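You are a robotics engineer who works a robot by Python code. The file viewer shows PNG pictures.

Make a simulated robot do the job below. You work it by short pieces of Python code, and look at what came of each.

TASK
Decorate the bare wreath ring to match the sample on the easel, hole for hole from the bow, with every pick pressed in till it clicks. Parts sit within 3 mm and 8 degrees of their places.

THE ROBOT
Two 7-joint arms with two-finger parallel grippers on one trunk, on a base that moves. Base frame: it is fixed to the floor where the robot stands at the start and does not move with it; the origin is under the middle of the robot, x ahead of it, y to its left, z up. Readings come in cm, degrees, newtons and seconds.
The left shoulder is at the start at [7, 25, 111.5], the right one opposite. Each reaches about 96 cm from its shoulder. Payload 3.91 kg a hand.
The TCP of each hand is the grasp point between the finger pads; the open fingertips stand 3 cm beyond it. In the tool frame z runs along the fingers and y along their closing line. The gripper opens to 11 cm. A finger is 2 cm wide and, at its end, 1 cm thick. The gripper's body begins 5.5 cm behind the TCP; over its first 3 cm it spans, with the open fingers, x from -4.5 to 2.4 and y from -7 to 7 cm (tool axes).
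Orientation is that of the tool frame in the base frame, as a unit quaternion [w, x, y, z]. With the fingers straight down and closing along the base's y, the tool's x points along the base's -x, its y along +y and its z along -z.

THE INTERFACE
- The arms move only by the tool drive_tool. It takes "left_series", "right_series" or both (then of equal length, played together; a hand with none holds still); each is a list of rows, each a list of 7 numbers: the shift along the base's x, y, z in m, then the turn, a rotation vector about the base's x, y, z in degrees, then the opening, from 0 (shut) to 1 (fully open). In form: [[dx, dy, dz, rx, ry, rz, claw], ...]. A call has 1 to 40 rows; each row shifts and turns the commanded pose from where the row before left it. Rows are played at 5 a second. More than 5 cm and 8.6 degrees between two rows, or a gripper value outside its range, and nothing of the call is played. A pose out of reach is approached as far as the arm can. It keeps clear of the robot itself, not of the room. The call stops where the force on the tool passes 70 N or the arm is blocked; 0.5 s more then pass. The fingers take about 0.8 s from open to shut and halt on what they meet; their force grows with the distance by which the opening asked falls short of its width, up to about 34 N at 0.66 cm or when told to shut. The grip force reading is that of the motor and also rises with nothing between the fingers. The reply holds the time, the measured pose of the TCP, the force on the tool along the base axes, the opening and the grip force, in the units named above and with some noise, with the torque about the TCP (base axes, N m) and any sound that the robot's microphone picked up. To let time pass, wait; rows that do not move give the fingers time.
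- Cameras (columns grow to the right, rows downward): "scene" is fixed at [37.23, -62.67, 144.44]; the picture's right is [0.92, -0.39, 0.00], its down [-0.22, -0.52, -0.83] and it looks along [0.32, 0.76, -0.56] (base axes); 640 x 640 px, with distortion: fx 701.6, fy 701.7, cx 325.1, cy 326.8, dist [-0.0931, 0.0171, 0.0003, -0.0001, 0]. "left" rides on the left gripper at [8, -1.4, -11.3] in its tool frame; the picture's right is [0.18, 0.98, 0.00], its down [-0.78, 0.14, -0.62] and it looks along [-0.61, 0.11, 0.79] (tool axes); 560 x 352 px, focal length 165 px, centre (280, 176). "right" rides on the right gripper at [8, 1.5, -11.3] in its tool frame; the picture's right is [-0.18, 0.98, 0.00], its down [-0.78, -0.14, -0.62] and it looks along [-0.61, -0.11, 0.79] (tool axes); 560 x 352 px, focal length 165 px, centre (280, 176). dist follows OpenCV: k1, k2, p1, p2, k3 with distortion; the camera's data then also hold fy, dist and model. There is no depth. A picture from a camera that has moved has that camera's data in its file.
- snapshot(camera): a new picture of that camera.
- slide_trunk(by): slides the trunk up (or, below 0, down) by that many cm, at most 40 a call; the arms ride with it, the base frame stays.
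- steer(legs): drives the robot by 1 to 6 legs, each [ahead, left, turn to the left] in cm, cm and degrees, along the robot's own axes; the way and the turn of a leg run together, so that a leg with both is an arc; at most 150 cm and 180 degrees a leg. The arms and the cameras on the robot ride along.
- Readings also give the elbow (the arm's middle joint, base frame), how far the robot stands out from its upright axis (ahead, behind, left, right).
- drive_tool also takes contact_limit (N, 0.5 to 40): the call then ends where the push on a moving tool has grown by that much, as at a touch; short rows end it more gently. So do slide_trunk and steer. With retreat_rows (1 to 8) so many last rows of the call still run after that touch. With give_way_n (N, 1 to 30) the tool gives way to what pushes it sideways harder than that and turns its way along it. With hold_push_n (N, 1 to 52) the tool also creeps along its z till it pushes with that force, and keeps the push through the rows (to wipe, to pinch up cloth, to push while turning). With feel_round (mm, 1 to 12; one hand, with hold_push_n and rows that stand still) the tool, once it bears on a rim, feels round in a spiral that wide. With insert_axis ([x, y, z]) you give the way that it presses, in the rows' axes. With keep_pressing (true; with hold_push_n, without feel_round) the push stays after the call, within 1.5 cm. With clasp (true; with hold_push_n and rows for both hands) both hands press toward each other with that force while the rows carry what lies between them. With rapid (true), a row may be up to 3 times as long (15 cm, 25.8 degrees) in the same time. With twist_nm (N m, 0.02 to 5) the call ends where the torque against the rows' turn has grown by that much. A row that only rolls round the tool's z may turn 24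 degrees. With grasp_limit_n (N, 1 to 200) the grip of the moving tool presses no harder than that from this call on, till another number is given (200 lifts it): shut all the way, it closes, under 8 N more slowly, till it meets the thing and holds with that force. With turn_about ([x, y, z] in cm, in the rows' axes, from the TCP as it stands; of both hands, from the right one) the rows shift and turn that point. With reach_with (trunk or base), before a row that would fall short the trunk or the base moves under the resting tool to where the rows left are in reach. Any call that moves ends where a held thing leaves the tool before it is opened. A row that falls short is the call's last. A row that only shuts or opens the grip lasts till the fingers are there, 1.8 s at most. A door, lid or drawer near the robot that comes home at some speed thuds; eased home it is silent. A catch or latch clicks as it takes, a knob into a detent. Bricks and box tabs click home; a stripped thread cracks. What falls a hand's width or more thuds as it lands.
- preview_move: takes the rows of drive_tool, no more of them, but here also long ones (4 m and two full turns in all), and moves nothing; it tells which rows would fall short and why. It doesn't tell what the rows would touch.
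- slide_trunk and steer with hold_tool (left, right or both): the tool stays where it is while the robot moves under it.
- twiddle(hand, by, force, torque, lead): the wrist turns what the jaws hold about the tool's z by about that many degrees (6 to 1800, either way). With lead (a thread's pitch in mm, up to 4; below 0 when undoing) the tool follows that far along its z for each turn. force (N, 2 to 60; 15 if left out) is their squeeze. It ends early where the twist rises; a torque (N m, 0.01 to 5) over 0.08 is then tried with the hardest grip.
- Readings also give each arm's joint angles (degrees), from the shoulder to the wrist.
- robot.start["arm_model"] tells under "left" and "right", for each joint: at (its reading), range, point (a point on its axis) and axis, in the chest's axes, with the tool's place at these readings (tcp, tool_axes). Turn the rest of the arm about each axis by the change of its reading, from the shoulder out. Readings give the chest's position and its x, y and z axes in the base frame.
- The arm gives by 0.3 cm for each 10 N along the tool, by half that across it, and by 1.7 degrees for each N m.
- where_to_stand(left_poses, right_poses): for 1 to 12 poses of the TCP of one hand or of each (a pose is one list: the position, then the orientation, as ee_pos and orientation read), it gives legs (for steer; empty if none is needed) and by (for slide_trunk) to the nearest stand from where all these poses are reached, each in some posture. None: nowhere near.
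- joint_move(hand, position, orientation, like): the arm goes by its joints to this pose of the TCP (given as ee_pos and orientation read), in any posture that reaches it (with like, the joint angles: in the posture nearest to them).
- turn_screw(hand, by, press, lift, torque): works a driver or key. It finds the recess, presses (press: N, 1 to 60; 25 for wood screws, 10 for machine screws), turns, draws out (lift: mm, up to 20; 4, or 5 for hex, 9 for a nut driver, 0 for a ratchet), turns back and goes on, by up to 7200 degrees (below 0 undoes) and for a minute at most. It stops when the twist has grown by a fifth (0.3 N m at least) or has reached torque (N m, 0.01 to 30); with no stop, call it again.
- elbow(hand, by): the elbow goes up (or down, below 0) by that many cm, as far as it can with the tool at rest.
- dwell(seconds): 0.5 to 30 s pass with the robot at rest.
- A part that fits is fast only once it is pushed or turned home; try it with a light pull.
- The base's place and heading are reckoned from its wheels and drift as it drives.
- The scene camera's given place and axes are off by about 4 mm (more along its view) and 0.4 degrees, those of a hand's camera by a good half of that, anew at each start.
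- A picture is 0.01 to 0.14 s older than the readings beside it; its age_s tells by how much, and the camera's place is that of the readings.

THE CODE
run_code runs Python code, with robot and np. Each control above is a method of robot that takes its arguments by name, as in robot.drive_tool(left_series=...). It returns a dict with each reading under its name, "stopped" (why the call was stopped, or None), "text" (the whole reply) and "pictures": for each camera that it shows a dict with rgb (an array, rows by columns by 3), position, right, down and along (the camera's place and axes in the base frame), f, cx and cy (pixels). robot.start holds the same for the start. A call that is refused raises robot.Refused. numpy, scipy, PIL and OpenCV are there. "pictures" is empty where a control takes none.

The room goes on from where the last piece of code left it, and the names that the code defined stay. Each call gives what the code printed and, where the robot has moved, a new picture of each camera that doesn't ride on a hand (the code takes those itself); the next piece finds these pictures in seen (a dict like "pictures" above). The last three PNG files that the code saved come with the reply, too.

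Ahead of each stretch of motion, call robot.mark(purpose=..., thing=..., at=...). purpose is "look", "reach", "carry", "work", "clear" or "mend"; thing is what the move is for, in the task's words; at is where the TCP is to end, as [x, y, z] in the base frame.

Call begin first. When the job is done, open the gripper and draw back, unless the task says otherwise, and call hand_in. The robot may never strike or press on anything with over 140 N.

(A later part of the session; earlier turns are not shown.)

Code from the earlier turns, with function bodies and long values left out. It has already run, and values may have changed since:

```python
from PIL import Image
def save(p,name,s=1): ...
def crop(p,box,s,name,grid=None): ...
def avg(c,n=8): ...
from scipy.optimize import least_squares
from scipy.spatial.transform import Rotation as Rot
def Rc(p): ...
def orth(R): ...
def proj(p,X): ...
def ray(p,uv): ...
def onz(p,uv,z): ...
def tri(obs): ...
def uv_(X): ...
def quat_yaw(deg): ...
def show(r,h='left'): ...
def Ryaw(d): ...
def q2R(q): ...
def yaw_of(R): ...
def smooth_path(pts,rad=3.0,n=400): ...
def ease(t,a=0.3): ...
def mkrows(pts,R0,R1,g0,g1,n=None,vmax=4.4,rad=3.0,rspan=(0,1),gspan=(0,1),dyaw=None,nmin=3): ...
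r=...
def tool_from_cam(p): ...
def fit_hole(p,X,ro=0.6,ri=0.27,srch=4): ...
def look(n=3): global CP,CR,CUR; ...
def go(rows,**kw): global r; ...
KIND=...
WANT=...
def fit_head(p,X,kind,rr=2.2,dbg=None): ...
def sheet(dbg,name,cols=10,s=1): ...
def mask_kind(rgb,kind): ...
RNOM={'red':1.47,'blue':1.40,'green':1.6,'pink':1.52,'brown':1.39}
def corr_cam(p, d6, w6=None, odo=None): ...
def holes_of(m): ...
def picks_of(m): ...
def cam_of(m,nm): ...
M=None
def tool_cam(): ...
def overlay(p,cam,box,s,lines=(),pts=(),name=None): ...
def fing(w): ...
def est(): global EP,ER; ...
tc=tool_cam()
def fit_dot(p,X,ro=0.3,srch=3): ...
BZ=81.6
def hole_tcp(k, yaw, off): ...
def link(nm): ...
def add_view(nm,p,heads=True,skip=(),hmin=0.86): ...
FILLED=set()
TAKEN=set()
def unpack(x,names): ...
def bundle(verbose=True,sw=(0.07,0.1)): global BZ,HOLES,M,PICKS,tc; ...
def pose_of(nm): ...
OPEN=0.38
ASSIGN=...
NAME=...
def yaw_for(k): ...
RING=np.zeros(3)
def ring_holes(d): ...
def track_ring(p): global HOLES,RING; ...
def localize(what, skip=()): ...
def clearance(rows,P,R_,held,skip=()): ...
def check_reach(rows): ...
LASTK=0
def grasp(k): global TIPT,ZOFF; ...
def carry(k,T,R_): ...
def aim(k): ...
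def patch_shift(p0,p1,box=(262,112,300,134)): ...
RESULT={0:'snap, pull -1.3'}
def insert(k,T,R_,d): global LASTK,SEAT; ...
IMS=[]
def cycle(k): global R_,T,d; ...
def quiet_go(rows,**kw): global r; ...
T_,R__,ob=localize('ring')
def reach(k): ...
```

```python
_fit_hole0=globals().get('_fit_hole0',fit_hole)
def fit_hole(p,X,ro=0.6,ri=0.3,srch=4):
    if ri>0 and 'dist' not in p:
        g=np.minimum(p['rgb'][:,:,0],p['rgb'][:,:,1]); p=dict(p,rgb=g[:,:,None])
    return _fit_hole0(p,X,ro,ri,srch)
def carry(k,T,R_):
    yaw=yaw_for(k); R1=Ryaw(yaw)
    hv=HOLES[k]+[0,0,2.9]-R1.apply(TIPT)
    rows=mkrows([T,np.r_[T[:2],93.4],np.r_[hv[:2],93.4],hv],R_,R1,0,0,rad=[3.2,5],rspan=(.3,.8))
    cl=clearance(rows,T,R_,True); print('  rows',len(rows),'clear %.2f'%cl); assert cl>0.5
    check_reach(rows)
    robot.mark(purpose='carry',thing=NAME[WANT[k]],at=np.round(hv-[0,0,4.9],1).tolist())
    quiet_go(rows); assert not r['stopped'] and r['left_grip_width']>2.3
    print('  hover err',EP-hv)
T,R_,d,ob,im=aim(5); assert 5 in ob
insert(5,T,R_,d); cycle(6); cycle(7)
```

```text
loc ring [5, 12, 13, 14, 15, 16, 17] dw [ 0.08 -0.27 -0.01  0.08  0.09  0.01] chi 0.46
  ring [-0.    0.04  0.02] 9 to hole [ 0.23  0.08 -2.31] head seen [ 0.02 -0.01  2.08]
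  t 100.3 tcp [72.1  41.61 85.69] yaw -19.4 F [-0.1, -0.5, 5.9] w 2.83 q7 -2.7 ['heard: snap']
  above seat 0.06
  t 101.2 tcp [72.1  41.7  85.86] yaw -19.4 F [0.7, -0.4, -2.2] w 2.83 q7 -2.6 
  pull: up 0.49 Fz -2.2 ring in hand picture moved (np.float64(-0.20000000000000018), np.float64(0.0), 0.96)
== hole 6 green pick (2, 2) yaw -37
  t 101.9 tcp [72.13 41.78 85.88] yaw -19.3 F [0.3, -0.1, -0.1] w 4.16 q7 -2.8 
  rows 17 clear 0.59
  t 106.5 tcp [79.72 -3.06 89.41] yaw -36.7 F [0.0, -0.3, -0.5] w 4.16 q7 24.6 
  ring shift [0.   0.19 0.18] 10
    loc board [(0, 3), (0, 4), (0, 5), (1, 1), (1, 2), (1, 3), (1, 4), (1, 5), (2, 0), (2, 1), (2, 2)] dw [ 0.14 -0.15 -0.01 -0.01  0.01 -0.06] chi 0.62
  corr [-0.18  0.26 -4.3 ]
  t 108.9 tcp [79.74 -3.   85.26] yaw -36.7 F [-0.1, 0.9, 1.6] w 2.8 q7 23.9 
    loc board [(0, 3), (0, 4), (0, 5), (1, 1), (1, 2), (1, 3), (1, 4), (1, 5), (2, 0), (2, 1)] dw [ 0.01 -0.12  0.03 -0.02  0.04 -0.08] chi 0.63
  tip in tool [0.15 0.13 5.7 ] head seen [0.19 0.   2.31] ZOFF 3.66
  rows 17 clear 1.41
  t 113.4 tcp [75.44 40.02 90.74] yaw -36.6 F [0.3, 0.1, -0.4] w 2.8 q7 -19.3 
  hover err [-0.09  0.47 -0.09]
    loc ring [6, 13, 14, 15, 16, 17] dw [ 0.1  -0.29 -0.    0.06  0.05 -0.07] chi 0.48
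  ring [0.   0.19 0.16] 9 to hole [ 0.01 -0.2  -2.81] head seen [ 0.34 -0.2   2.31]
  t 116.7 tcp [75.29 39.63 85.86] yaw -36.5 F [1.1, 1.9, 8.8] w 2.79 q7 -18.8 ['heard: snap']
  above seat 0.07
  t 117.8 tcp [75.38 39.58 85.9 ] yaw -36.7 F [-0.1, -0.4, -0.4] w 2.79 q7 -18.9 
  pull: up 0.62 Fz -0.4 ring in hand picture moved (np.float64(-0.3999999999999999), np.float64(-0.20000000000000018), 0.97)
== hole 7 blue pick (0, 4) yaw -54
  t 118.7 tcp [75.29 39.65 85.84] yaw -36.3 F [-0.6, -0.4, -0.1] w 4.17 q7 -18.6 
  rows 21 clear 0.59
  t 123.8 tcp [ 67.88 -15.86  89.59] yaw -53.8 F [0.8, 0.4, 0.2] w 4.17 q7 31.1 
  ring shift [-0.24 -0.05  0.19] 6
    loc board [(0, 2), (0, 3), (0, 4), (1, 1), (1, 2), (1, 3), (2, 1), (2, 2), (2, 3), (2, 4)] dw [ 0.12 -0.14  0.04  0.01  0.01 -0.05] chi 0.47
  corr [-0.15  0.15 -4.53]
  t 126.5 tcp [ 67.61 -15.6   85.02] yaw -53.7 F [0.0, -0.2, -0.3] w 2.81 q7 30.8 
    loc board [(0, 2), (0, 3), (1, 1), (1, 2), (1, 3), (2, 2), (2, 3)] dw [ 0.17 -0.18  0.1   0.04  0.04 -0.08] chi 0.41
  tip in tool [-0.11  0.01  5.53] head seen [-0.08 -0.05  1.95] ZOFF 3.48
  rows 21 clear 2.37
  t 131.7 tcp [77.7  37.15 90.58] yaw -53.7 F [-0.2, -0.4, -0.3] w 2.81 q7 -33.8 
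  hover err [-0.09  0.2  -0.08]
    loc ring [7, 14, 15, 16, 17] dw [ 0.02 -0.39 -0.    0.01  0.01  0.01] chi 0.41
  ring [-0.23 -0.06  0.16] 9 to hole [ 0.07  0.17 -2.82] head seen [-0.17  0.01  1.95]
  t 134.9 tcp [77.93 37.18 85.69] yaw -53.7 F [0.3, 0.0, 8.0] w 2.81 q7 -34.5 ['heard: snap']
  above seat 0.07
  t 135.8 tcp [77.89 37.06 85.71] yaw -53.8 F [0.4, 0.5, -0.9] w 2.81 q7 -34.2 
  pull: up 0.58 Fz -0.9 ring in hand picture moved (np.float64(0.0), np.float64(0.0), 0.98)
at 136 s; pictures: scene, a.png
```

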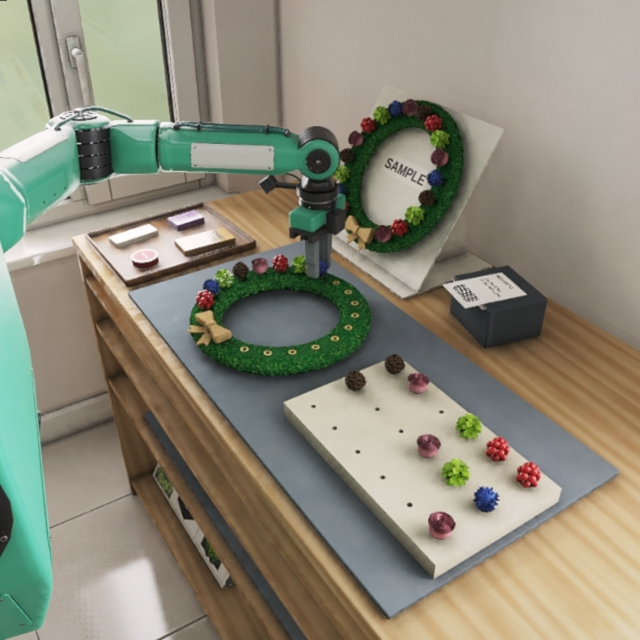

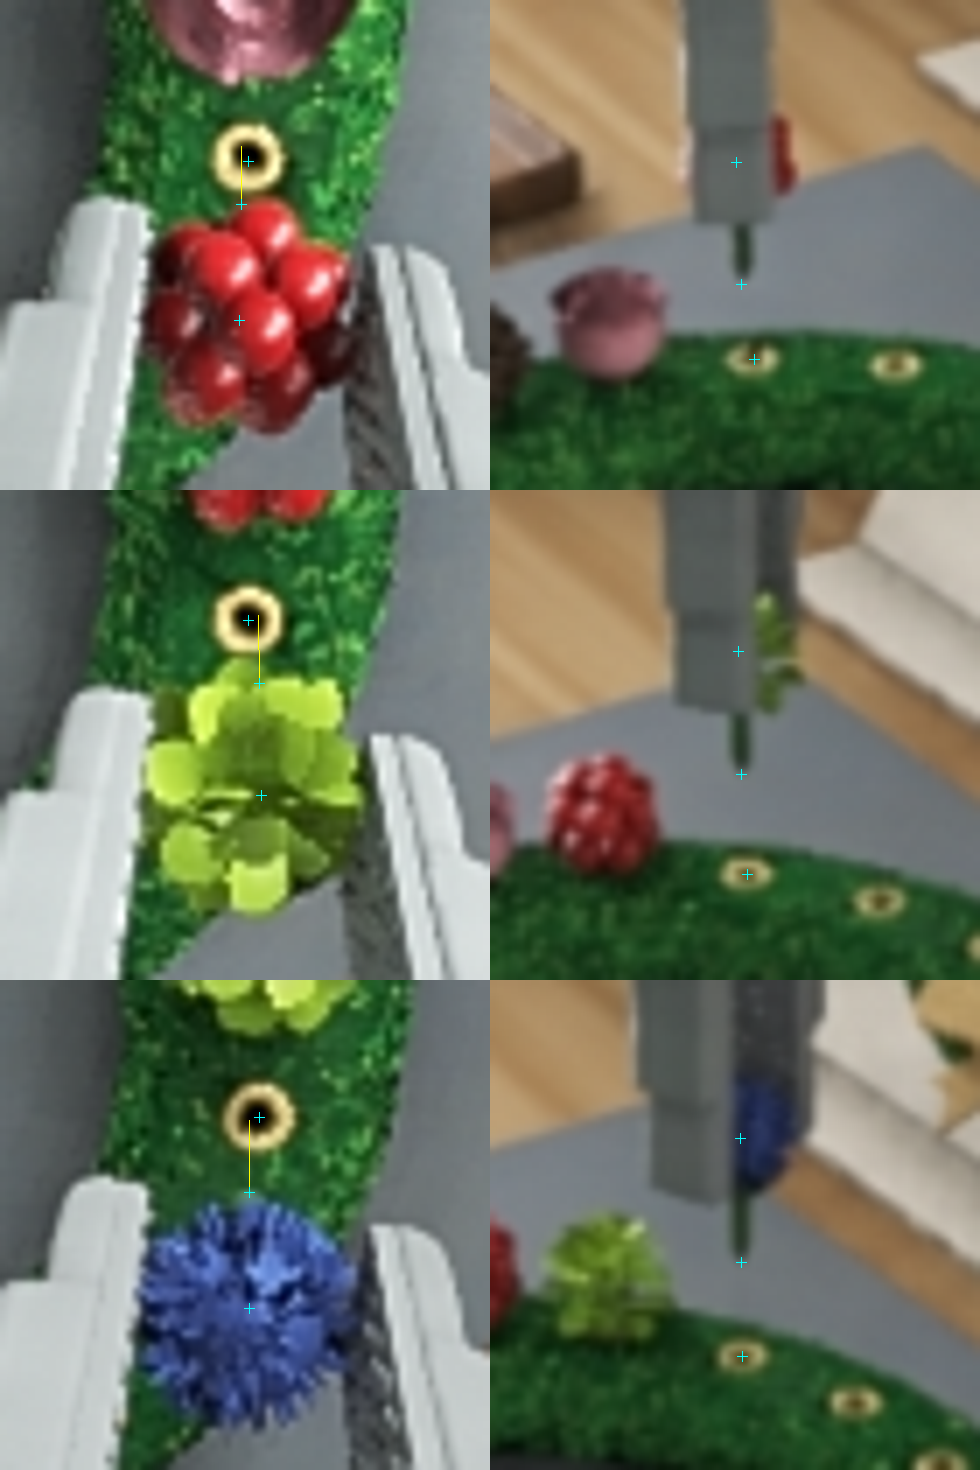

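```python
def localize(what,skip=()):
    T0,R0=tool_from_cam(CUR); w0=np.r_[(np.array(r['left_ee_pos'])-T0)/2,(q2R(r['left_orientation'])*R0.inv()).as_rotvec(degrees=True)/2]
    c=corr_cam(CUR,M['hand'],w0); ob=[]
    if what=='ring':
        for k in range(18):
            if k in FILLED: continue
            f=fit_hole(c,HOLES[k],ri=0.3,srch=6)
            if f and f[1]>0.85: ob.append((k,HOLES[k],f[0],0.15))
    else:
        for k in PICKS:
            if k in skip: continue
            if k in TAKEN:
                X=np.r_[PICKS[k][:2],BZ]; f=fit_dot(c,X,srch=5)
                if f and f[1]>0.93: ob.append((k,X,f[0],0.15))
            else:
                X=PICKS[k]; f=fit_head(c,X,KIND[k])
                if f and abs(f[1]-RNOM[KIND[k]])<0.09:
                    dep=(X-c['position'])@c['along']
                    ob.append((k,X,f[0],np.hypot(.12,0.04*c['f']*np.linalg.norm(X-c['position'])/dep**2*(2 if KIND[k]=='pink' else 1))))
    ob=[o for o in ob if np.linalg.norm(o[2]-proj(c,o[1])[0])<(8 if o[3]<0.4 else 12)]
    w=w0
    if ob:
        X=np.array([o[1] for o in ob]); uv=np.array([o[2] for o in ob]); sg=np.array([o[3] for o in ob])[:,None]
        s=least_squares(lambda w:np.r_[((proj(corr_cam(CUR,M['hand'],w),X)-uv)/sg).ravel(),(w-w0)/[.3,.3,.07,.1,.1,.25]],w0,loss='soft_l1',f_scale=1.5)
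        w=s.x; e=s.fun[:-6]
        print('    loc',what,[o[0] for o in ob] if what=='ring' else len(ob),'dw',w-w0,'chi %.2f'%np.sqrt((e**2).mean()))
    else: print('    loc',what,'no features')
    return T0+w[:3],Rot.from_rotvec(w[3:],degrees=True)*R0,[o[0] for o in ob]
def cycle(k):
    global T,R_,d,TIPT
    reach(k); T,R_=grasp(k); TIPT[1]=0.2*TIPT[1]-0.01; carry(k,T,R_)
    T,R_,d,ob,im=aim(k); IMS.append(im); Image.fromarray(np.vstack(IMS[-3:])).save('a.png')
    assert k in ob, 'target hole not seen'
    insert(k,T,R_,d)
cycle(8); cycle(9)
```

```text
== hole 8 pink pick (2, 1) yaw -71
  t 136.6 tcp [77.9  37.32 85.6 ] yaw -53.8 F [-0.2, -0.6, 0.1] w 4.25 q7 -34.3 
  rows 14 clear 0.59
  t 140.3 tcp [78.53  2.18 89.7 ] yaw -70.7 F [-0.1, -1.0, -1.0] w 4.25 q7 -11.6 
  ring shift [-0.17 -0.12 -0.23] 9
    loc board 10 dw [ 0.03 -0.22 -0.03  0.05 -0.02 -0.07] chi 0.49
  corr [ 0.18  0.28 -4.57]
  t 142.6 tcp [78.62  2.45 85.05] yaw -71.2 F [0.0, -0.1, -0.7] w 2.8 q7 -13.2 
    loc board 7 dw [ 0.09 -0.17  0.1   0.1   0.02 -0.11] chi 0.71
  tip in tool [-0.04  0.02  5.55] head seen [-0.03 -0.01  1.89] ZOFF 3.50
  rows 13 clear 2.45
  t 145.7 tcp [79.82 33.68 90.47] yaw -70.8 F [-0.1, -0.4, -0.4] w 2.8 q7 -47.8 
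  hover err [ 0.13  0.21 -0.2 ]
    loc ring [8, 15, 16, 17] dw [ 0.05 -0.32  0.04 -0.    0.04  0.03] chi 0.24
  ring [-0.18 -0.13 -0.19] 9 to hole [-0.16  0.12 -2.73] head seen [-0.23 -0.    1.89]
  t 148.9 tcp [79.65 33.78 85.72] yaw -70.7 F [0.0, 0.8, 8.9] w 2.8 q7 -48.2 ['heard: snap']
  above seat 0.08
  t 149.8 tcp [79.67 33.89 85.75] yaw -70.6 F [-0.6, -0.4, -1.6] w 2.8 q7 -48.0 
  pull: up 0.62 Fz -1.6 ring in hand picture moved (np.float64(0.0), np.float64(0.0), 0.94)
== hole 9 brown pick (1, 0) yaw -80
  t 151.1 tcp [79.64 33.73 85.79] yaw -70.7 F [-0.5, 0.2, 0.3] w 4.18 q7 -47.8 
  rows 12 clear 0.59
  t 154.6 tcp [71.12  5.99 89.63] yaw -79.9 F [0.2, 0.3, 0.4] w 4.18 q7 -15.3 
  ring shift [-0.18 -0.07 -0.12] 4
    loc board 6 dw [ 0.02 -0.1  -0.01  0.01 -0.01 -0.02] chi 0.30
  corr [-0.23  0.27 -4.52]
  t 156.9 tcp [70.73  6.35 85.2 ] yaw -79.9 F [0.7, 0.0, 0.3] w 2.87 q7 -15.4 
    loc board 4 dw [ 0.07 -0.24  0.01  0.01 -0.01 -0.02] chi 0.30
  tip in tool [0.04 0.1  5.62] head seen [-0.01  0.04  2.14] ZOFF 3.57
  rows 11 clear 2.55
  t 159.6 tcp [80.46 30.05 90.45] yaw -80.0 F [0.0, 0.0, 0.1] w 2.87 q7 -52.8 
  hover err [ 0.11  0.24 -0.29]
    loc ring [9, 13, 14, 15, 16, 17] dw [-0.06 -0.25  0.   -0.    0.01  0.15] chi 0.35
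  ring [-0.21 -0.06  0.04] 9 to hole [-0.09  0.06 -2.61] head seen [-0.01 -0.08  2.14]
  t 162.8 tcp [80.26 30.23 85.84] yaw -79.9 F [1.0, 1.3, 8.6] w 2.87 q7 -53.2 ['heard: snap']
  above seat 0.13
  t 163.7 tcp [80.14 30.17 85.84] yaw -80.0 F [0.6, 0.1, -1.3] w 2.84 q7 -53.0 
  pull: up 0.61 Fz -1.3 ring in hand picture moved (np.float64(0.0), np.float64(0.0), 0.98)
at 164 s; pictures: scene, a.png
```

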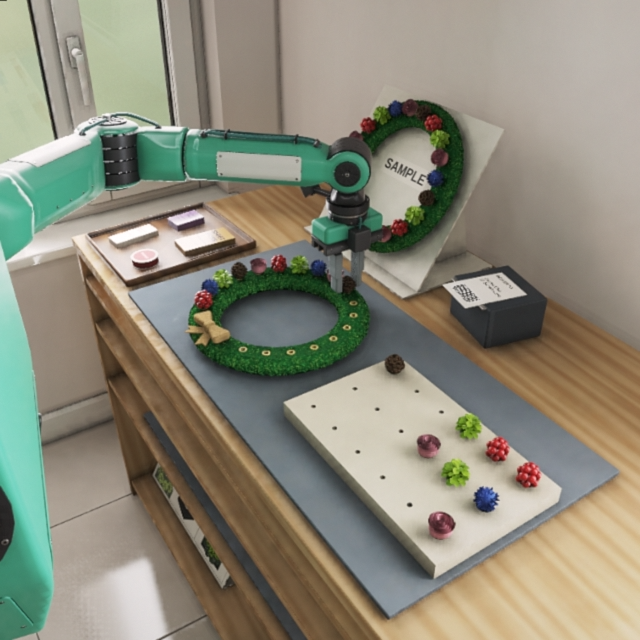

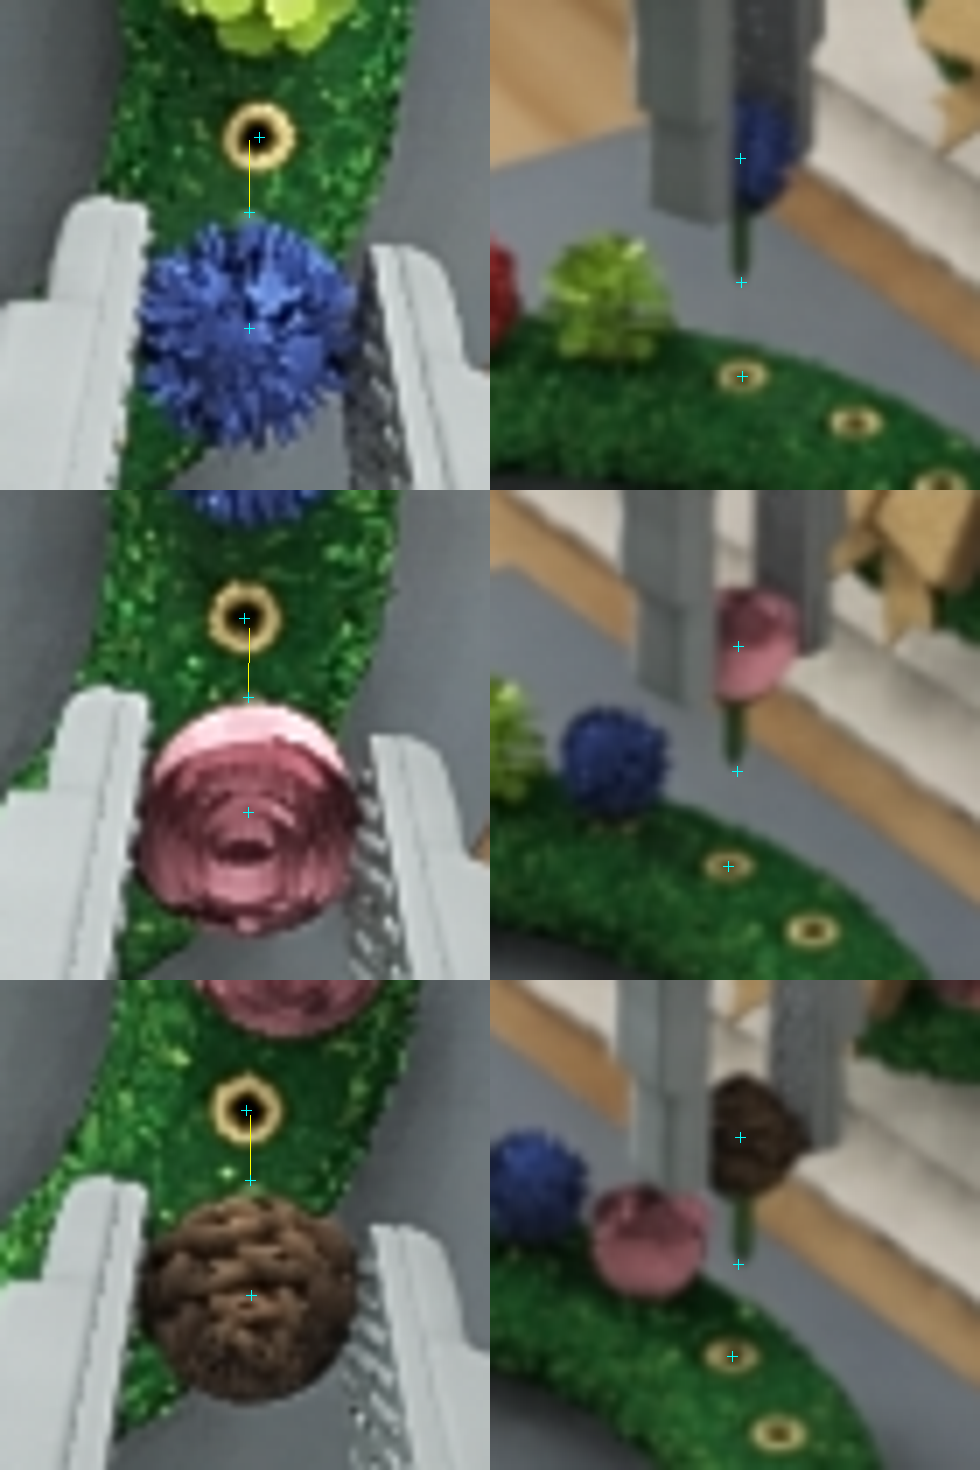

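```python
cycle(17); cycle(16); cycle(15)
```

```text
== hole 17 pink pick (0, 5) yaw -45
  t 164.6 tcp [80.16 30.26 85.77] yaw -79.9 F [0.0, -0.2, -0.1] w 4.14 q7 -53.0 
  rows 20 clear 0.58
  t 168.9 tcp [ 68.76 -21.2   89.58] yaw -45.6 F [-0.3, 0.6, 0.3] w 4.14 q7 39.1 
  ring shift [-0.39 -0.08 -0.1 ] 7
    loc board 11 dw [ 0.12 -0.09  0.04 -0.03  0.02 -0.15] chi 0.63
  corr [-0.09  0.24 -4.52]
  t 171.4 tcp [ 68.82 -21.05  85.1 ] yaw -45.0 F [2.0, -0.9, 0.1] w 2.82 q7 39.1 
    loc board 8 dw [ 0.04 -0.06  0.04 -0.    0.12 -0.14] chi 0.68
  tip in tool [ 0.09 -0.01  5.55] head seen [ 0.01 -0.01  1.89] ZOFF 3.50
  rows 17 clear 2.87
  t 175.4 tcp [58.7  20.94 90.43] yaw -44.9 F [0.5, -0.7, 0.1] w 2.82 q7 10.6 
  hover err [-0.2   0.33 -0.24]
    loc ring [15, 17] dw [ 0.08 -0.26  0.02 -0.01 -0.01 -0.03] chi 0.11
  ring [-0.39 -0.09 -0.1 ] 8 to hole [ 0.11 -0.06 -2.67] head seen [-0.14 -0.02  1.89]
  t 178.7 tcp [58.85 20.82 85.62] yaw -45.0 F [1.1, 5.6, 8.0] w 2.82 q7 10.6 ['heard: snap']
  above seat -0.02
  t 179.6 tcp [58.89 20.73 86.03] yaw -44.9 F [-0.6, -0.3, -0.5] w 2.82 q7 10.5 
  pull: up 0.58 Fz -0.5 ring in hand picture moved (np.float64(0.20000000000000018), np.float64(0.0), 0.98)
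== hole 16 red pick (2, 5) yaw -28
  t 180.3 tcp [58.82 20.74 85.8 ] yaw -45.0 F [-0.8, -0.4, -0.9] w 4.22 q7 10.5 
  rows 17 clear 0.58
  t 184.6 tcp [ 82.6  -18.64  89.66] yaw -27.8 F [0.3, 0.6, 0.5] w 4.22 q7 34.4 
  ring shift [-0.43 -0.2   0.11] 7
    loc board 7 dw [ 0.06 -0.08  0.01 -0.03  0.   -0.02] chi 0.54
  corr [-0.12  0.18 -4.57]
  t 187.0 tcp [ 82.55 -18.54  84.96] yaw -28.3 F [0.0, 0.5, -0.7] w 2.82 q7 33.4 
    loc board 3 dw [-0.04 -0.05  0.02  0.02  0.01  0.11] chi 0.33
  tip in tool [-0.02  0.07  5.39] head seen [ 0.08 -0.01  1.92] ZOFF 3.34
  rows 17 clear 1.38
  t 191.4 tcp [61.9  18.51 90.8 ] yaw -27.9 F [-0.5, 0.2, -1.0] w 2.82 q7 29.7 
  hover err [0.11 0.21 0.29]
    loc ring [16] dw [ 0.06 -0.21  0.   -0.   -0.    0.  ] chi 0.03
  ring [-0.43 -0.21  0.13] 7 to hole [-0.17  0.01 -3.19] head seen [-0.02  0.01  1.92]
  t 195.0 tcp [61.58 18.56 85.58] yaw -27.8 F [-0.6, 1.0, 2.3] w 2.82 q7 29.6 ['heard: snap', 'stopped in row 14 (left hand): the force on the tool changed by as muc']
  above seat 0.10
  t 195.8 tcp [61.54 18.53 85.74] yaw -27.9 F [0.1, 0.6, -1.7] w 2.82 q7 29.4 
  pull: up 0.32 Fz -1.7 ring in hand picture moved (np.float64(0.0), np.float64(0.0), 0.98)
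== hole 15 green pick (2, 3) yaw -11
  t 196.5 tcp [61.42 18.47 85.73] yaw -27.9 F [0.3, -0.4, 0.1] w 4.18 q7 29.9 
  rows 13 clear 0.59
  t 199.6 tcp [80.75 -8.13 89.54] yaw -10.7 F [-0.2, 0.0, 0.2] w 4.18 q7 51.4 
  ring shift [-0.56 -0.29 -0.23] 6
    loc board 11 dw [ 0.13 -0.06 -0.01  0.02  0.03 -0.09] chi 0.46
  corr [-0.24  0.05 -4.43]
  t 202.3 tcp [80.55 -8.14 85.15] yaw -11.2 F [0.3, -0.5, -0.1] w 2.82 q7 50.8 
    loc board 9 dw [ 0.1   0.01  0.04  0.01  0.02 -0.03] chi 0.46
  tip in tool [ 0.01 -0.    5.6 ] head seen [ 0.09 -0.01  2.2 ] ZOFF 3.55
  rows 13 clear 1.14
  t 205.2 tcp [65.21 17.08 90.51] yaw -10.8 F [0.1, 0.1, -0.9] w 2.82 q7 46.2 
  hover err [ 0.09  0.08 -0.22]
    loc ring [13, 15] dw [ 0.   -0.09  0.01 -0.   -0.01  0.1 ] chi 0.22
  ring [-0.56 -0.29 -0.22] 6 to hole [-0.12  0.04 -2.69] head seen [0.12 0.01 2.2 ]
  t 208.7 tcp [64.72 17.16 85.81] yaw -10.8 F [1.8, 0.7, 7.2] w 2.82 q7 46.0 ['heard: snap']
  above seat 0.12
  t 209.6 tcp [64.77 17.28 86.01] yaw -10.6 F [-0.1, 0.3, -3.3] w 2.78 q7 45.8 
  pull: up 0.54 Fz -3.3 ring in hand picture moved (np.float64(0.0), np.float64(0.0), 0.98)
at 210 s; pictures: scene, a.png
```

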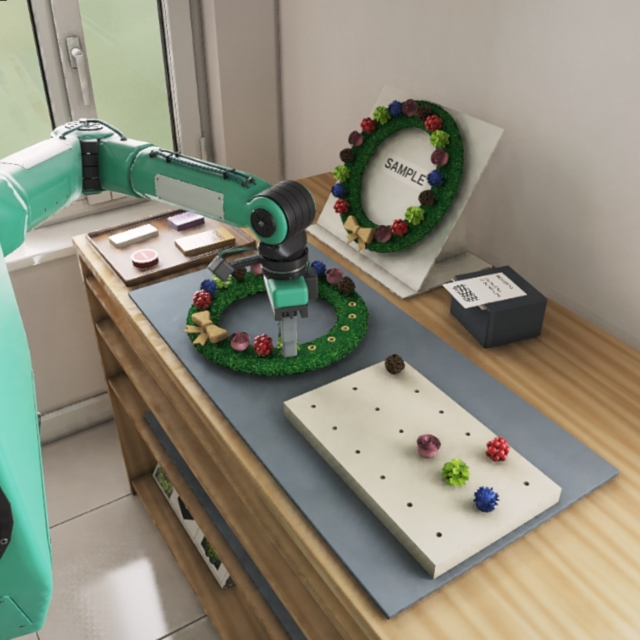

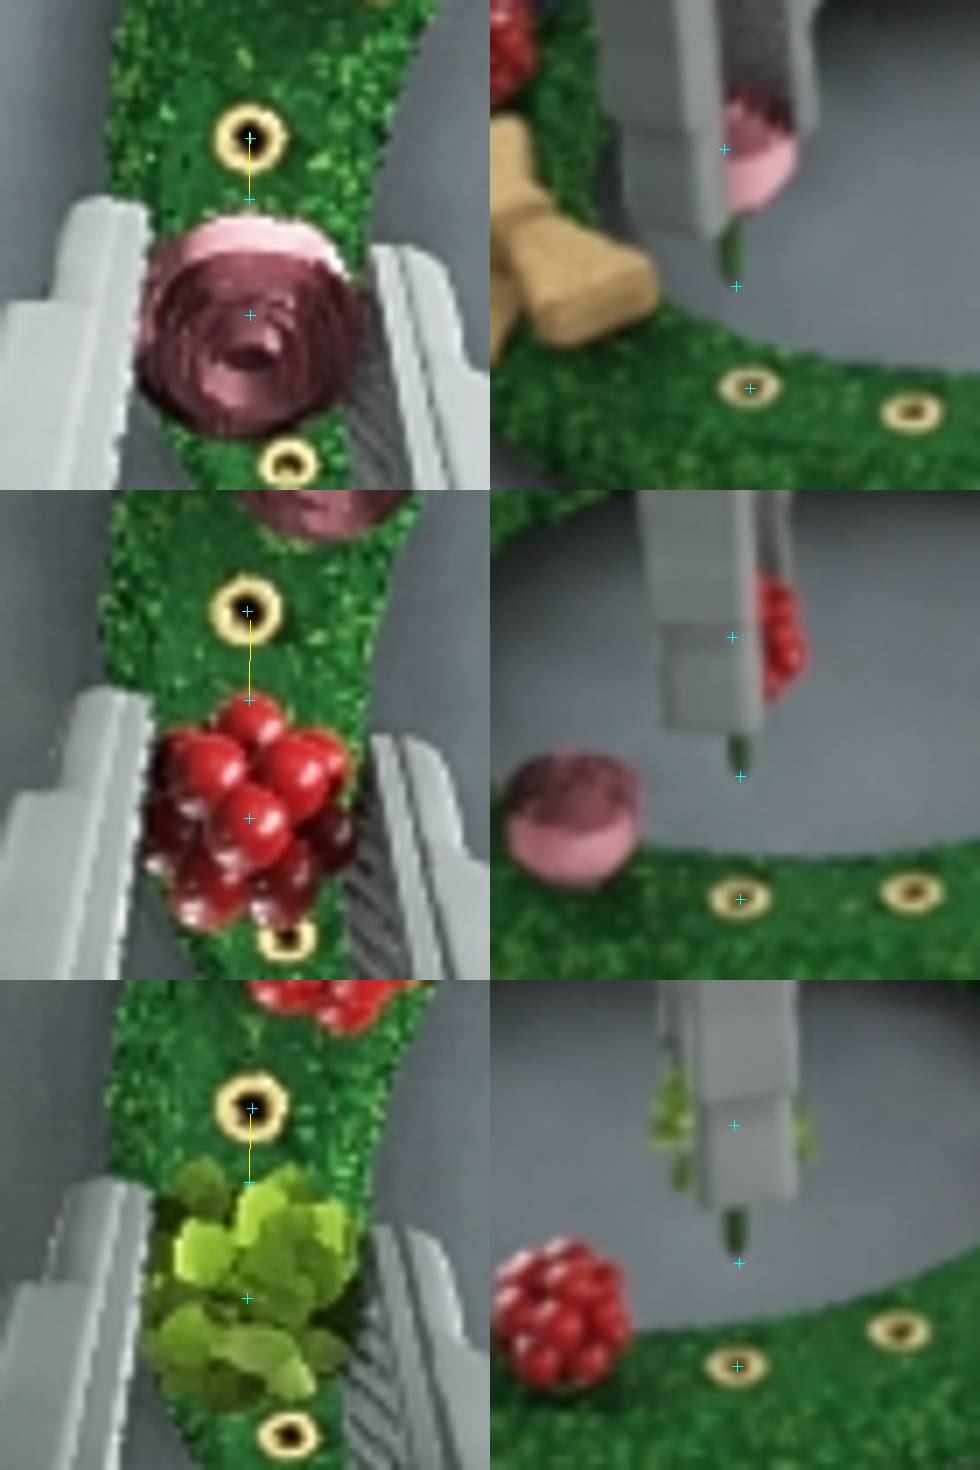

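```python
def cycle(k):
    global T,R_,d,TIPT
    reach(k); T,R_=grasp(k); TIPT[1]=0.2*TIPT[1]-0.01; carry(k,T,R_)
    T,R_,d,ob,im=aim(k); IMS.append(im); Image.fromarray(np.vstack(IMS[-3:])).save('a.png')
    assert k in ob, 'target hole not seen'
    d=d+[0.1,0,0]
    insert(k,T,R_,d)
cycle(14); cycle(13); cycle(12)
```

```text
== hole 14 brown pick (2, 0) yaw 6
  t 210.5 tcp [64.76 17.21 85.93] yaw -10.7 F [0.2, -0.4, -0.3] w 4.23 q7 46.2 
  rows 8 clear 0.58
  t 212.6 tcp [78.01  7.29 89.57] yaw 6.4 F [0.2, 0.0, -0.6] w 4.23 q7 61.4 
  ring shift [-0.72 -0.35 -0.72] 5
    loc board 10 dw [ 0.04 -0.1  -0.07  0.03  0.01 -0.12] chi 0.38
  corr [-0.27  0.24 -4.39]
  t 215.0 tcp [77.54  7.56 85.08] yaw 6.2 F [0.7, -0.9, -0.7] w 2.83 q7 61.2 
    loc board 6 dw [ 0.1  -0.06  0.04  0.    0.02  0.07] chi 0.19
  tip in tool [-0.15 -0.13  5.53] head seen [-0.09  0.13  2.05] ZOFF 3.48
  rows 7 clear 2.34
  t 216.9 tcp [68.16 17.02 90.59] yaw 6.3 F [0.2, -0.1, 0.5] w 2.83 q7 60.7 
  hover err [-0.24  0.25 -0.07]
    loc ring [12, 14] dw [ 0.05 -0.15  0.01 -0.   -0.   -0.03] chi 0.07
  ring [-0.72 -0.35 -0.74] 5 to hole [ 0.17 -0.09 -2.84] head seen [-0.31 -0.04  2.05]
  t 219.5 tcp [68.5  16.75 87.38] yaw 6.3 F [1.0, -0.7, -0.1] w 2.81 q7 60.5 ['stopped in row 10 (left hand): the force on the tool changed by as muc']
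  above seat 1.76
Traceback (most recent call last):
  File "code37", line 9, in <module>
    cycle(14); cycle(13); cycle(12)
    ~~~~~^^^^
  File "code37", line 8, in cycle
    insert(k,T,R_,d)
    ~~~~~~^^^^^^^^^^
  File "code27", line 20, in insert
    if not heard: raise RuntimeError('no snap')
                  ^^^^^^^^^^^^^^^^^^^^^^^^^^^^^
RuntimeError: no snap
at 219 s; pictures: scene, a.png
```

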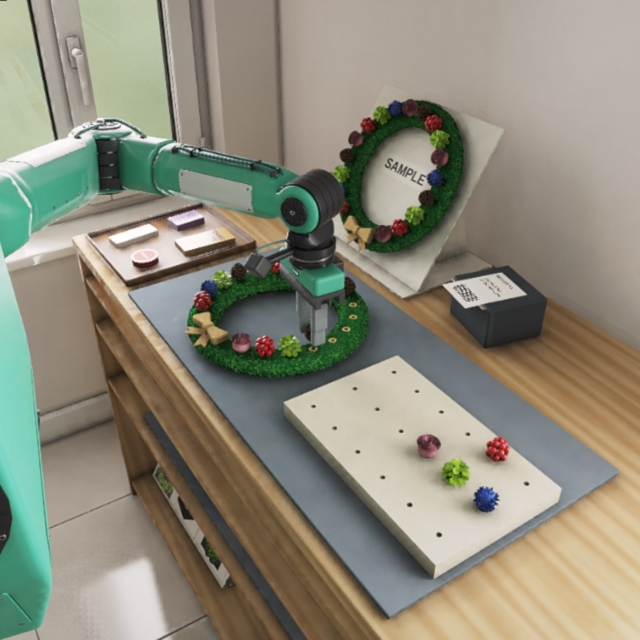

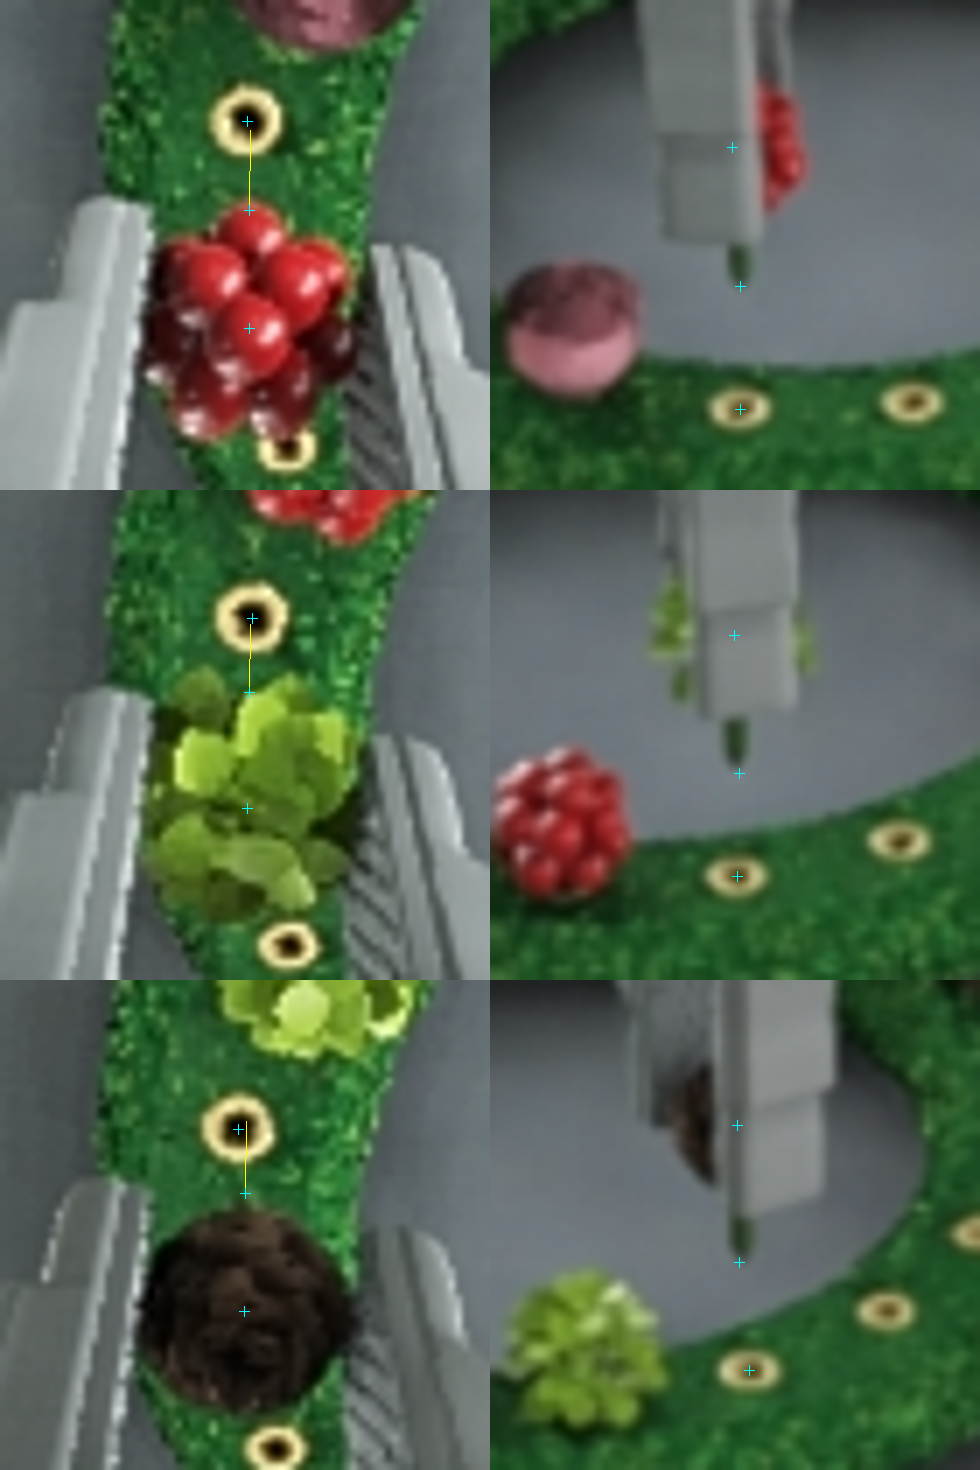

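```python
print(r['text'])
look(6); S=avg('scene',8); n=track_ring(S); print(RING,n)
T2,R2,ob=localize('ring'); tip=T2+R2.apply(TIPT); print(T2,tip,HOLES[14],HOLES[14]-tip)
c=corr_cam(CUR,M['hand'],np.r_[T2-CP,(R2*CR.inv()).as_rotvec(degrees=True)])
overlay(CUR,c,(245,110,315,190),14,[],[HOLES[14],tip,tip+[0,0,3.5]],name='a.png')
u=proj(cam_of(M,'S'),tip)[0].astype(int)
overlay(S,cam_of(M,'S'),(u[0]-30,u[1]-40,u[0]+30,u[1]+20),18,[],[HOLES[14],tip,tip+[0,0,3.5]],name='b.png')
```

```text
t: 219.5
left_ee_pos: [68.54, 16.8, 87.36]
left_orientation: [0.001, -0.055, 0.998, 0.0]
left_contact_force: [1.0, -0.7, -0.1]
left_wrist_torque: [0.04, -0.02, 0.0]
left_grip_width: 2.81
left_gripper_force: 19.8
left_joint angles: [74.3, 59.7, -78.8, 114.1, 81.8, -90.9, 60.5]
left_elbow: [44.97, 45.78, 105.58]
right_ee_pos: [48.86, -59.77, 98.83]
right_orientation: [-0.001, 0.006, 1.0, 0.0]
right_contact_force: [0.3, 0.6, 0.4]
right_wrist_torque: [-0.02, -0.01, 0.01]
right_grip_width: 10.97
right_gripper_force: 0.0
right_joint angles: [85.3, 101.7, -73.8, 132.8, -81.4, 97.8, -148.2]
right_elbow: [16.08, -77.25, 112.62]
left joints allow a turn about the tool's z of: [230.0, -110.0]
trunk travel left (down, up): [-55.1, 38.9]
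robot x, y, heading: [15.92, -12.33, -0.8]
stands out: [57.4, 29.0, 66.2, 72.0]
chest position: [16.37, -12.65, 111.44]
chest axes: [[0.9999, -0.011, -0.0022], [0.011, 0.9999, 0.0004], [0.0022, -0.0005, 1.0]]
stopped in row 10 (left hand): the force on the tool changed by as much as was asked; the commanded pose now lies on the row's line, as far along as the tool got
[-0.61 -0.41 -0.53] 4
    loc ring [12] dw [ 0.04 -0.11 -0.   -0.   -0.   -0.01] chi 0.02
[68.53 16.64 87.38] [68.7  16.62 81.85] [68.71 16.71 82.23] [0.   0.09 0.38]
at 219 s; pictures: a.png, b.png
```

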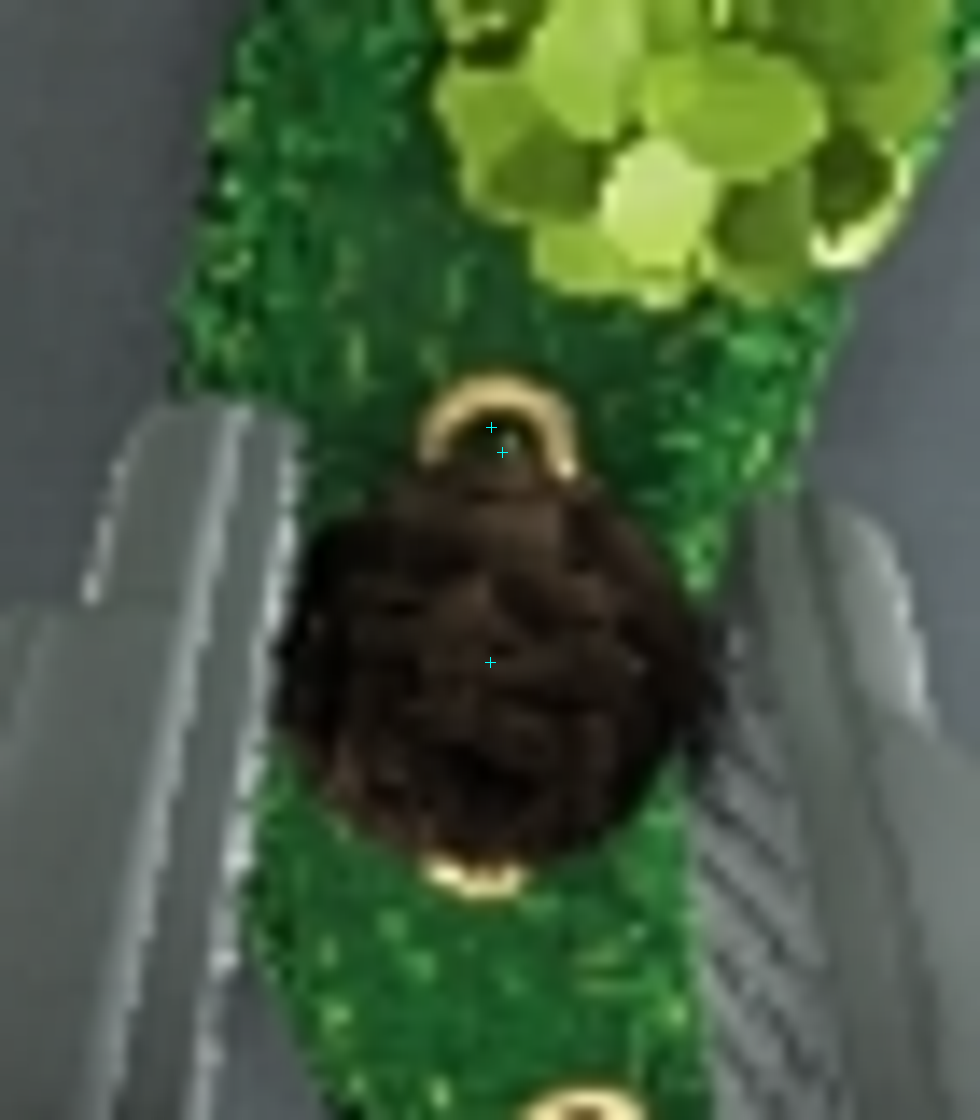

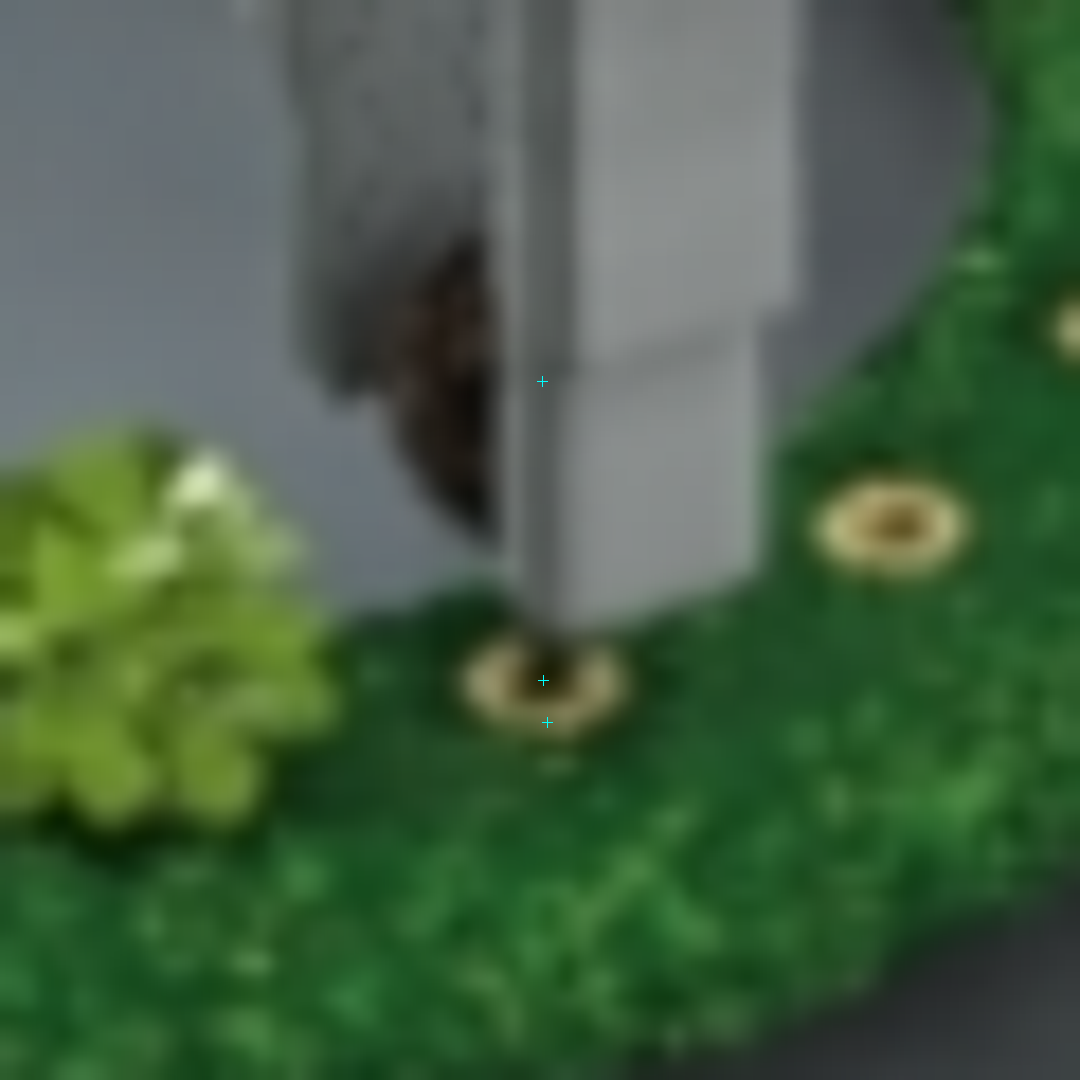

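```python
def finish(k):
    global LASTK
    p0=CUR; up=max(r['left_contact_force'][2],0)*0.045+0.22
    quiet_go([[0,0,up/200,0,0,0,0]]*2+[[0,0,0,0,0,0,0]]*2)
    sh=patch_shift(p0,CUR); print('  pull: up %.2f'%up,'Fz',r['left_contact_force'][2],'ring in hand picture moved',sh)
    RESULT[k]=('snap',r['left_contact_force'][2],sh)
    if abs(sh[1])>0.5 : raise RuntimeError('pull unclear')
    FILLED.add(k); LASTK=k
robot.mark(purpose='work',thing=NAME['brown'],at=[68.5,16.7,85.6])
quiet_go([[0,0.0006,-0.001,0,0,0,0]]+[[0,0,-z/100,0,0,0,0] for z in (0.2,0.25,0.35,0.4,0.3,0.2,0.15,0.1,0.1)],contact_limit=12)
print('above seat',EP[2]-SEAT)
if 'snap' in r['text']: finish(14)
```

```text
t 222.1 tcp [68.43 16.8  85.73] yaw 6.3 F [-0.9, 1.2, 1.8] w 2.81 q7 60.5 ['heard: snap', 'stopped in row 10 (left hand): the force on the tool changed by as muc']
above seat 0.11021090642326214
  t 222.9 tcp [68.61 16.83 85.81] yaw 6.3 F [0.9, -0.4, -1.8] w 2.81 q7 60.0 
  pull: up 0.30 Fz -1.8 ring in hand picture moved (np.float64(-0.20000000000000018), np.float64(-0.20000000000000018), 0.97)
at 223 s; pictures: scene
```

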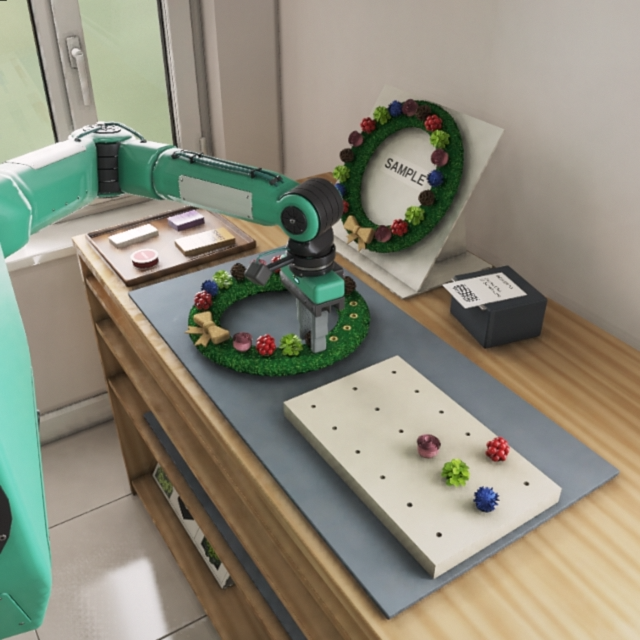

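```python
def cycle(k):
    global T,R_,d,TIPT
    reach(k); T,R_=grasp(k); TIPT[1]=0.2*TIPT[1]-0.01; carry(k,T,R_)
    T,R_,d,ob,im=aim(k); IMS.append(im); Image.fromarray(np.vstack(IMS[-3:])).save('a.png')
    assert k in ob, 'target hole not seen'
    insert(k,T,R_,d)
cycle(13); cycle(12)
```

```text
== hole 13 blue pick (1, 5) yaw 23
  t 223.6 tcp [68.62 16.85 85.81] yaw 6.3 F [-0.2, -0.1, 0.4] w 4.24 q7 60.1 
  rows 15 clear 0.57
  t 227.5 tcp [ 75.74 -19.84  89.42] yaw 23.1 F [0.0, 0.3, -0.5] w 4.24 q7 96.6 
  ring shift [-0.52 -0.43 -0.03] 4
    loc board 14 dw [-0.   -0.02  0.02 -0.05  0.01 -0.1 ] chi 1.53
  corr [-0.06  0.07 -4.34]
  t 229.9 tcp [ 75.56 -19.78  85.2 ] yaw 23.5 F [-0.7, -0.6, 0.0] w 2.77 q7 96.2 
    loc board 10 dw [ 0.08  0.04  0.01 -0.05 -0.    0.07] chi 0.62
  tip in tool [-0.04 -0.07  5.62] head seen [0.07 0.03 2.03] ZOFF 3.57
  rows 15 clear 1.14
  t 233.3 tcp [72.36 17.89 90.97] yaw 23.6 F [0.2, -0.1, 0.3] w 2.77 q7 73.1 
  hover err [-0.09  0.25  0.23]
    loc ring [11, 13] dw [ 0.08 -0.07 -0.   -0.   -0.   -0.06] chi 0.11
  ring [-0.5  -0.43 -0.11] 3 to hole [-0.03 -0.18 -3.13] head seen [ 0.04 -0.08  2.03]
  t 237.1 tcp [72.37 17.67 85.86] yaw 23.5 F [0.3, -0.1, -0.5] w 2.77 q7 73.0 ['heard: snap', 'stopped in row 15 (left hand): the force on the tool changed by as muc']
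  above seat 0.15
  t 238.0 tcp [72.27 17.61 86.02] yaw 23.5 F [1.1, -0.6, -2.5] w 2.77 q7 73.0 
  pull: up 0.22 Fz -2.5 ring in hand picture moved (np.float64(0.0), np.float64(0.0), 0.97)
== hole 12 pink pick (1, 3) yaw 41
  t 239.3 tcp [72.27 17.55 85.77] yaw 23.6 F [0.2, 0.4, -0.3] w 4.17 q7 73.2 
  rows 11 clear 0.58
  t 242.0 tcp [73.79 -9.39 89.58] yaw 40.4 F [-0.3, -0.6, -0.8] w 4.17 q7 113.0 
  ring shift [-0.55 -0.5  -0.35] 3
    loc board 13 dw [ 0.03  0.04 -0.11 -0.02 -0.03 -0.12] chi 0.54
  corr [-0.05 -0.05 -4.37]
  t 244.3 tcp [73.89 -9.44 85.07] yaw 40.9 F [1.0, 2.7, 0.3] w 2.86 q7 112.6 
    loc board 10 dw [-0.01 -0.03  0.02 -0.07  0.02 -0.12] chi 0.62
  tip in tool [0.04 0.14 5.5 ] head seen [-0.06 -0.07  1.84] ZOFF 3.45
  rows 13 clear 1.11
  t 247.3 tcp [75.52 19.57 90.6 ] yaw 40.3 F [0.8, -0.5, -0.2] w 2.86 q7 84.7 
  hover err [-0.09  0.07 -0.02]
    loc ring [12] dw [ 0.12  0.01  0.    0.   -0.    0.  ] chi 0.02
  ring [-0.56 -0.51 -0.28] 2 to hole [-0.04 -0.1  -2.88] head seen [-0.13 -0.07  1.84]
  t 250.6 tcp [75.46 19.53 85.63] yaw 40.3 F [-0.9, 1.1, 8.6] w 2.85 q7 84.4 ['heard: snap']
  above seat 0.04
  t 251.6 tcp [75.51 19.48 85.77] yaw 40.3 F [-0.6, -0.6, -2.7] w 2.87 q7 84.4 
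  pull: up 0.61 Fz -2.7 ring in hand picture moved (np.float64(0.0), np.float64(0.0), 0.92)
at 252 s; pictures: scene, a.png
```

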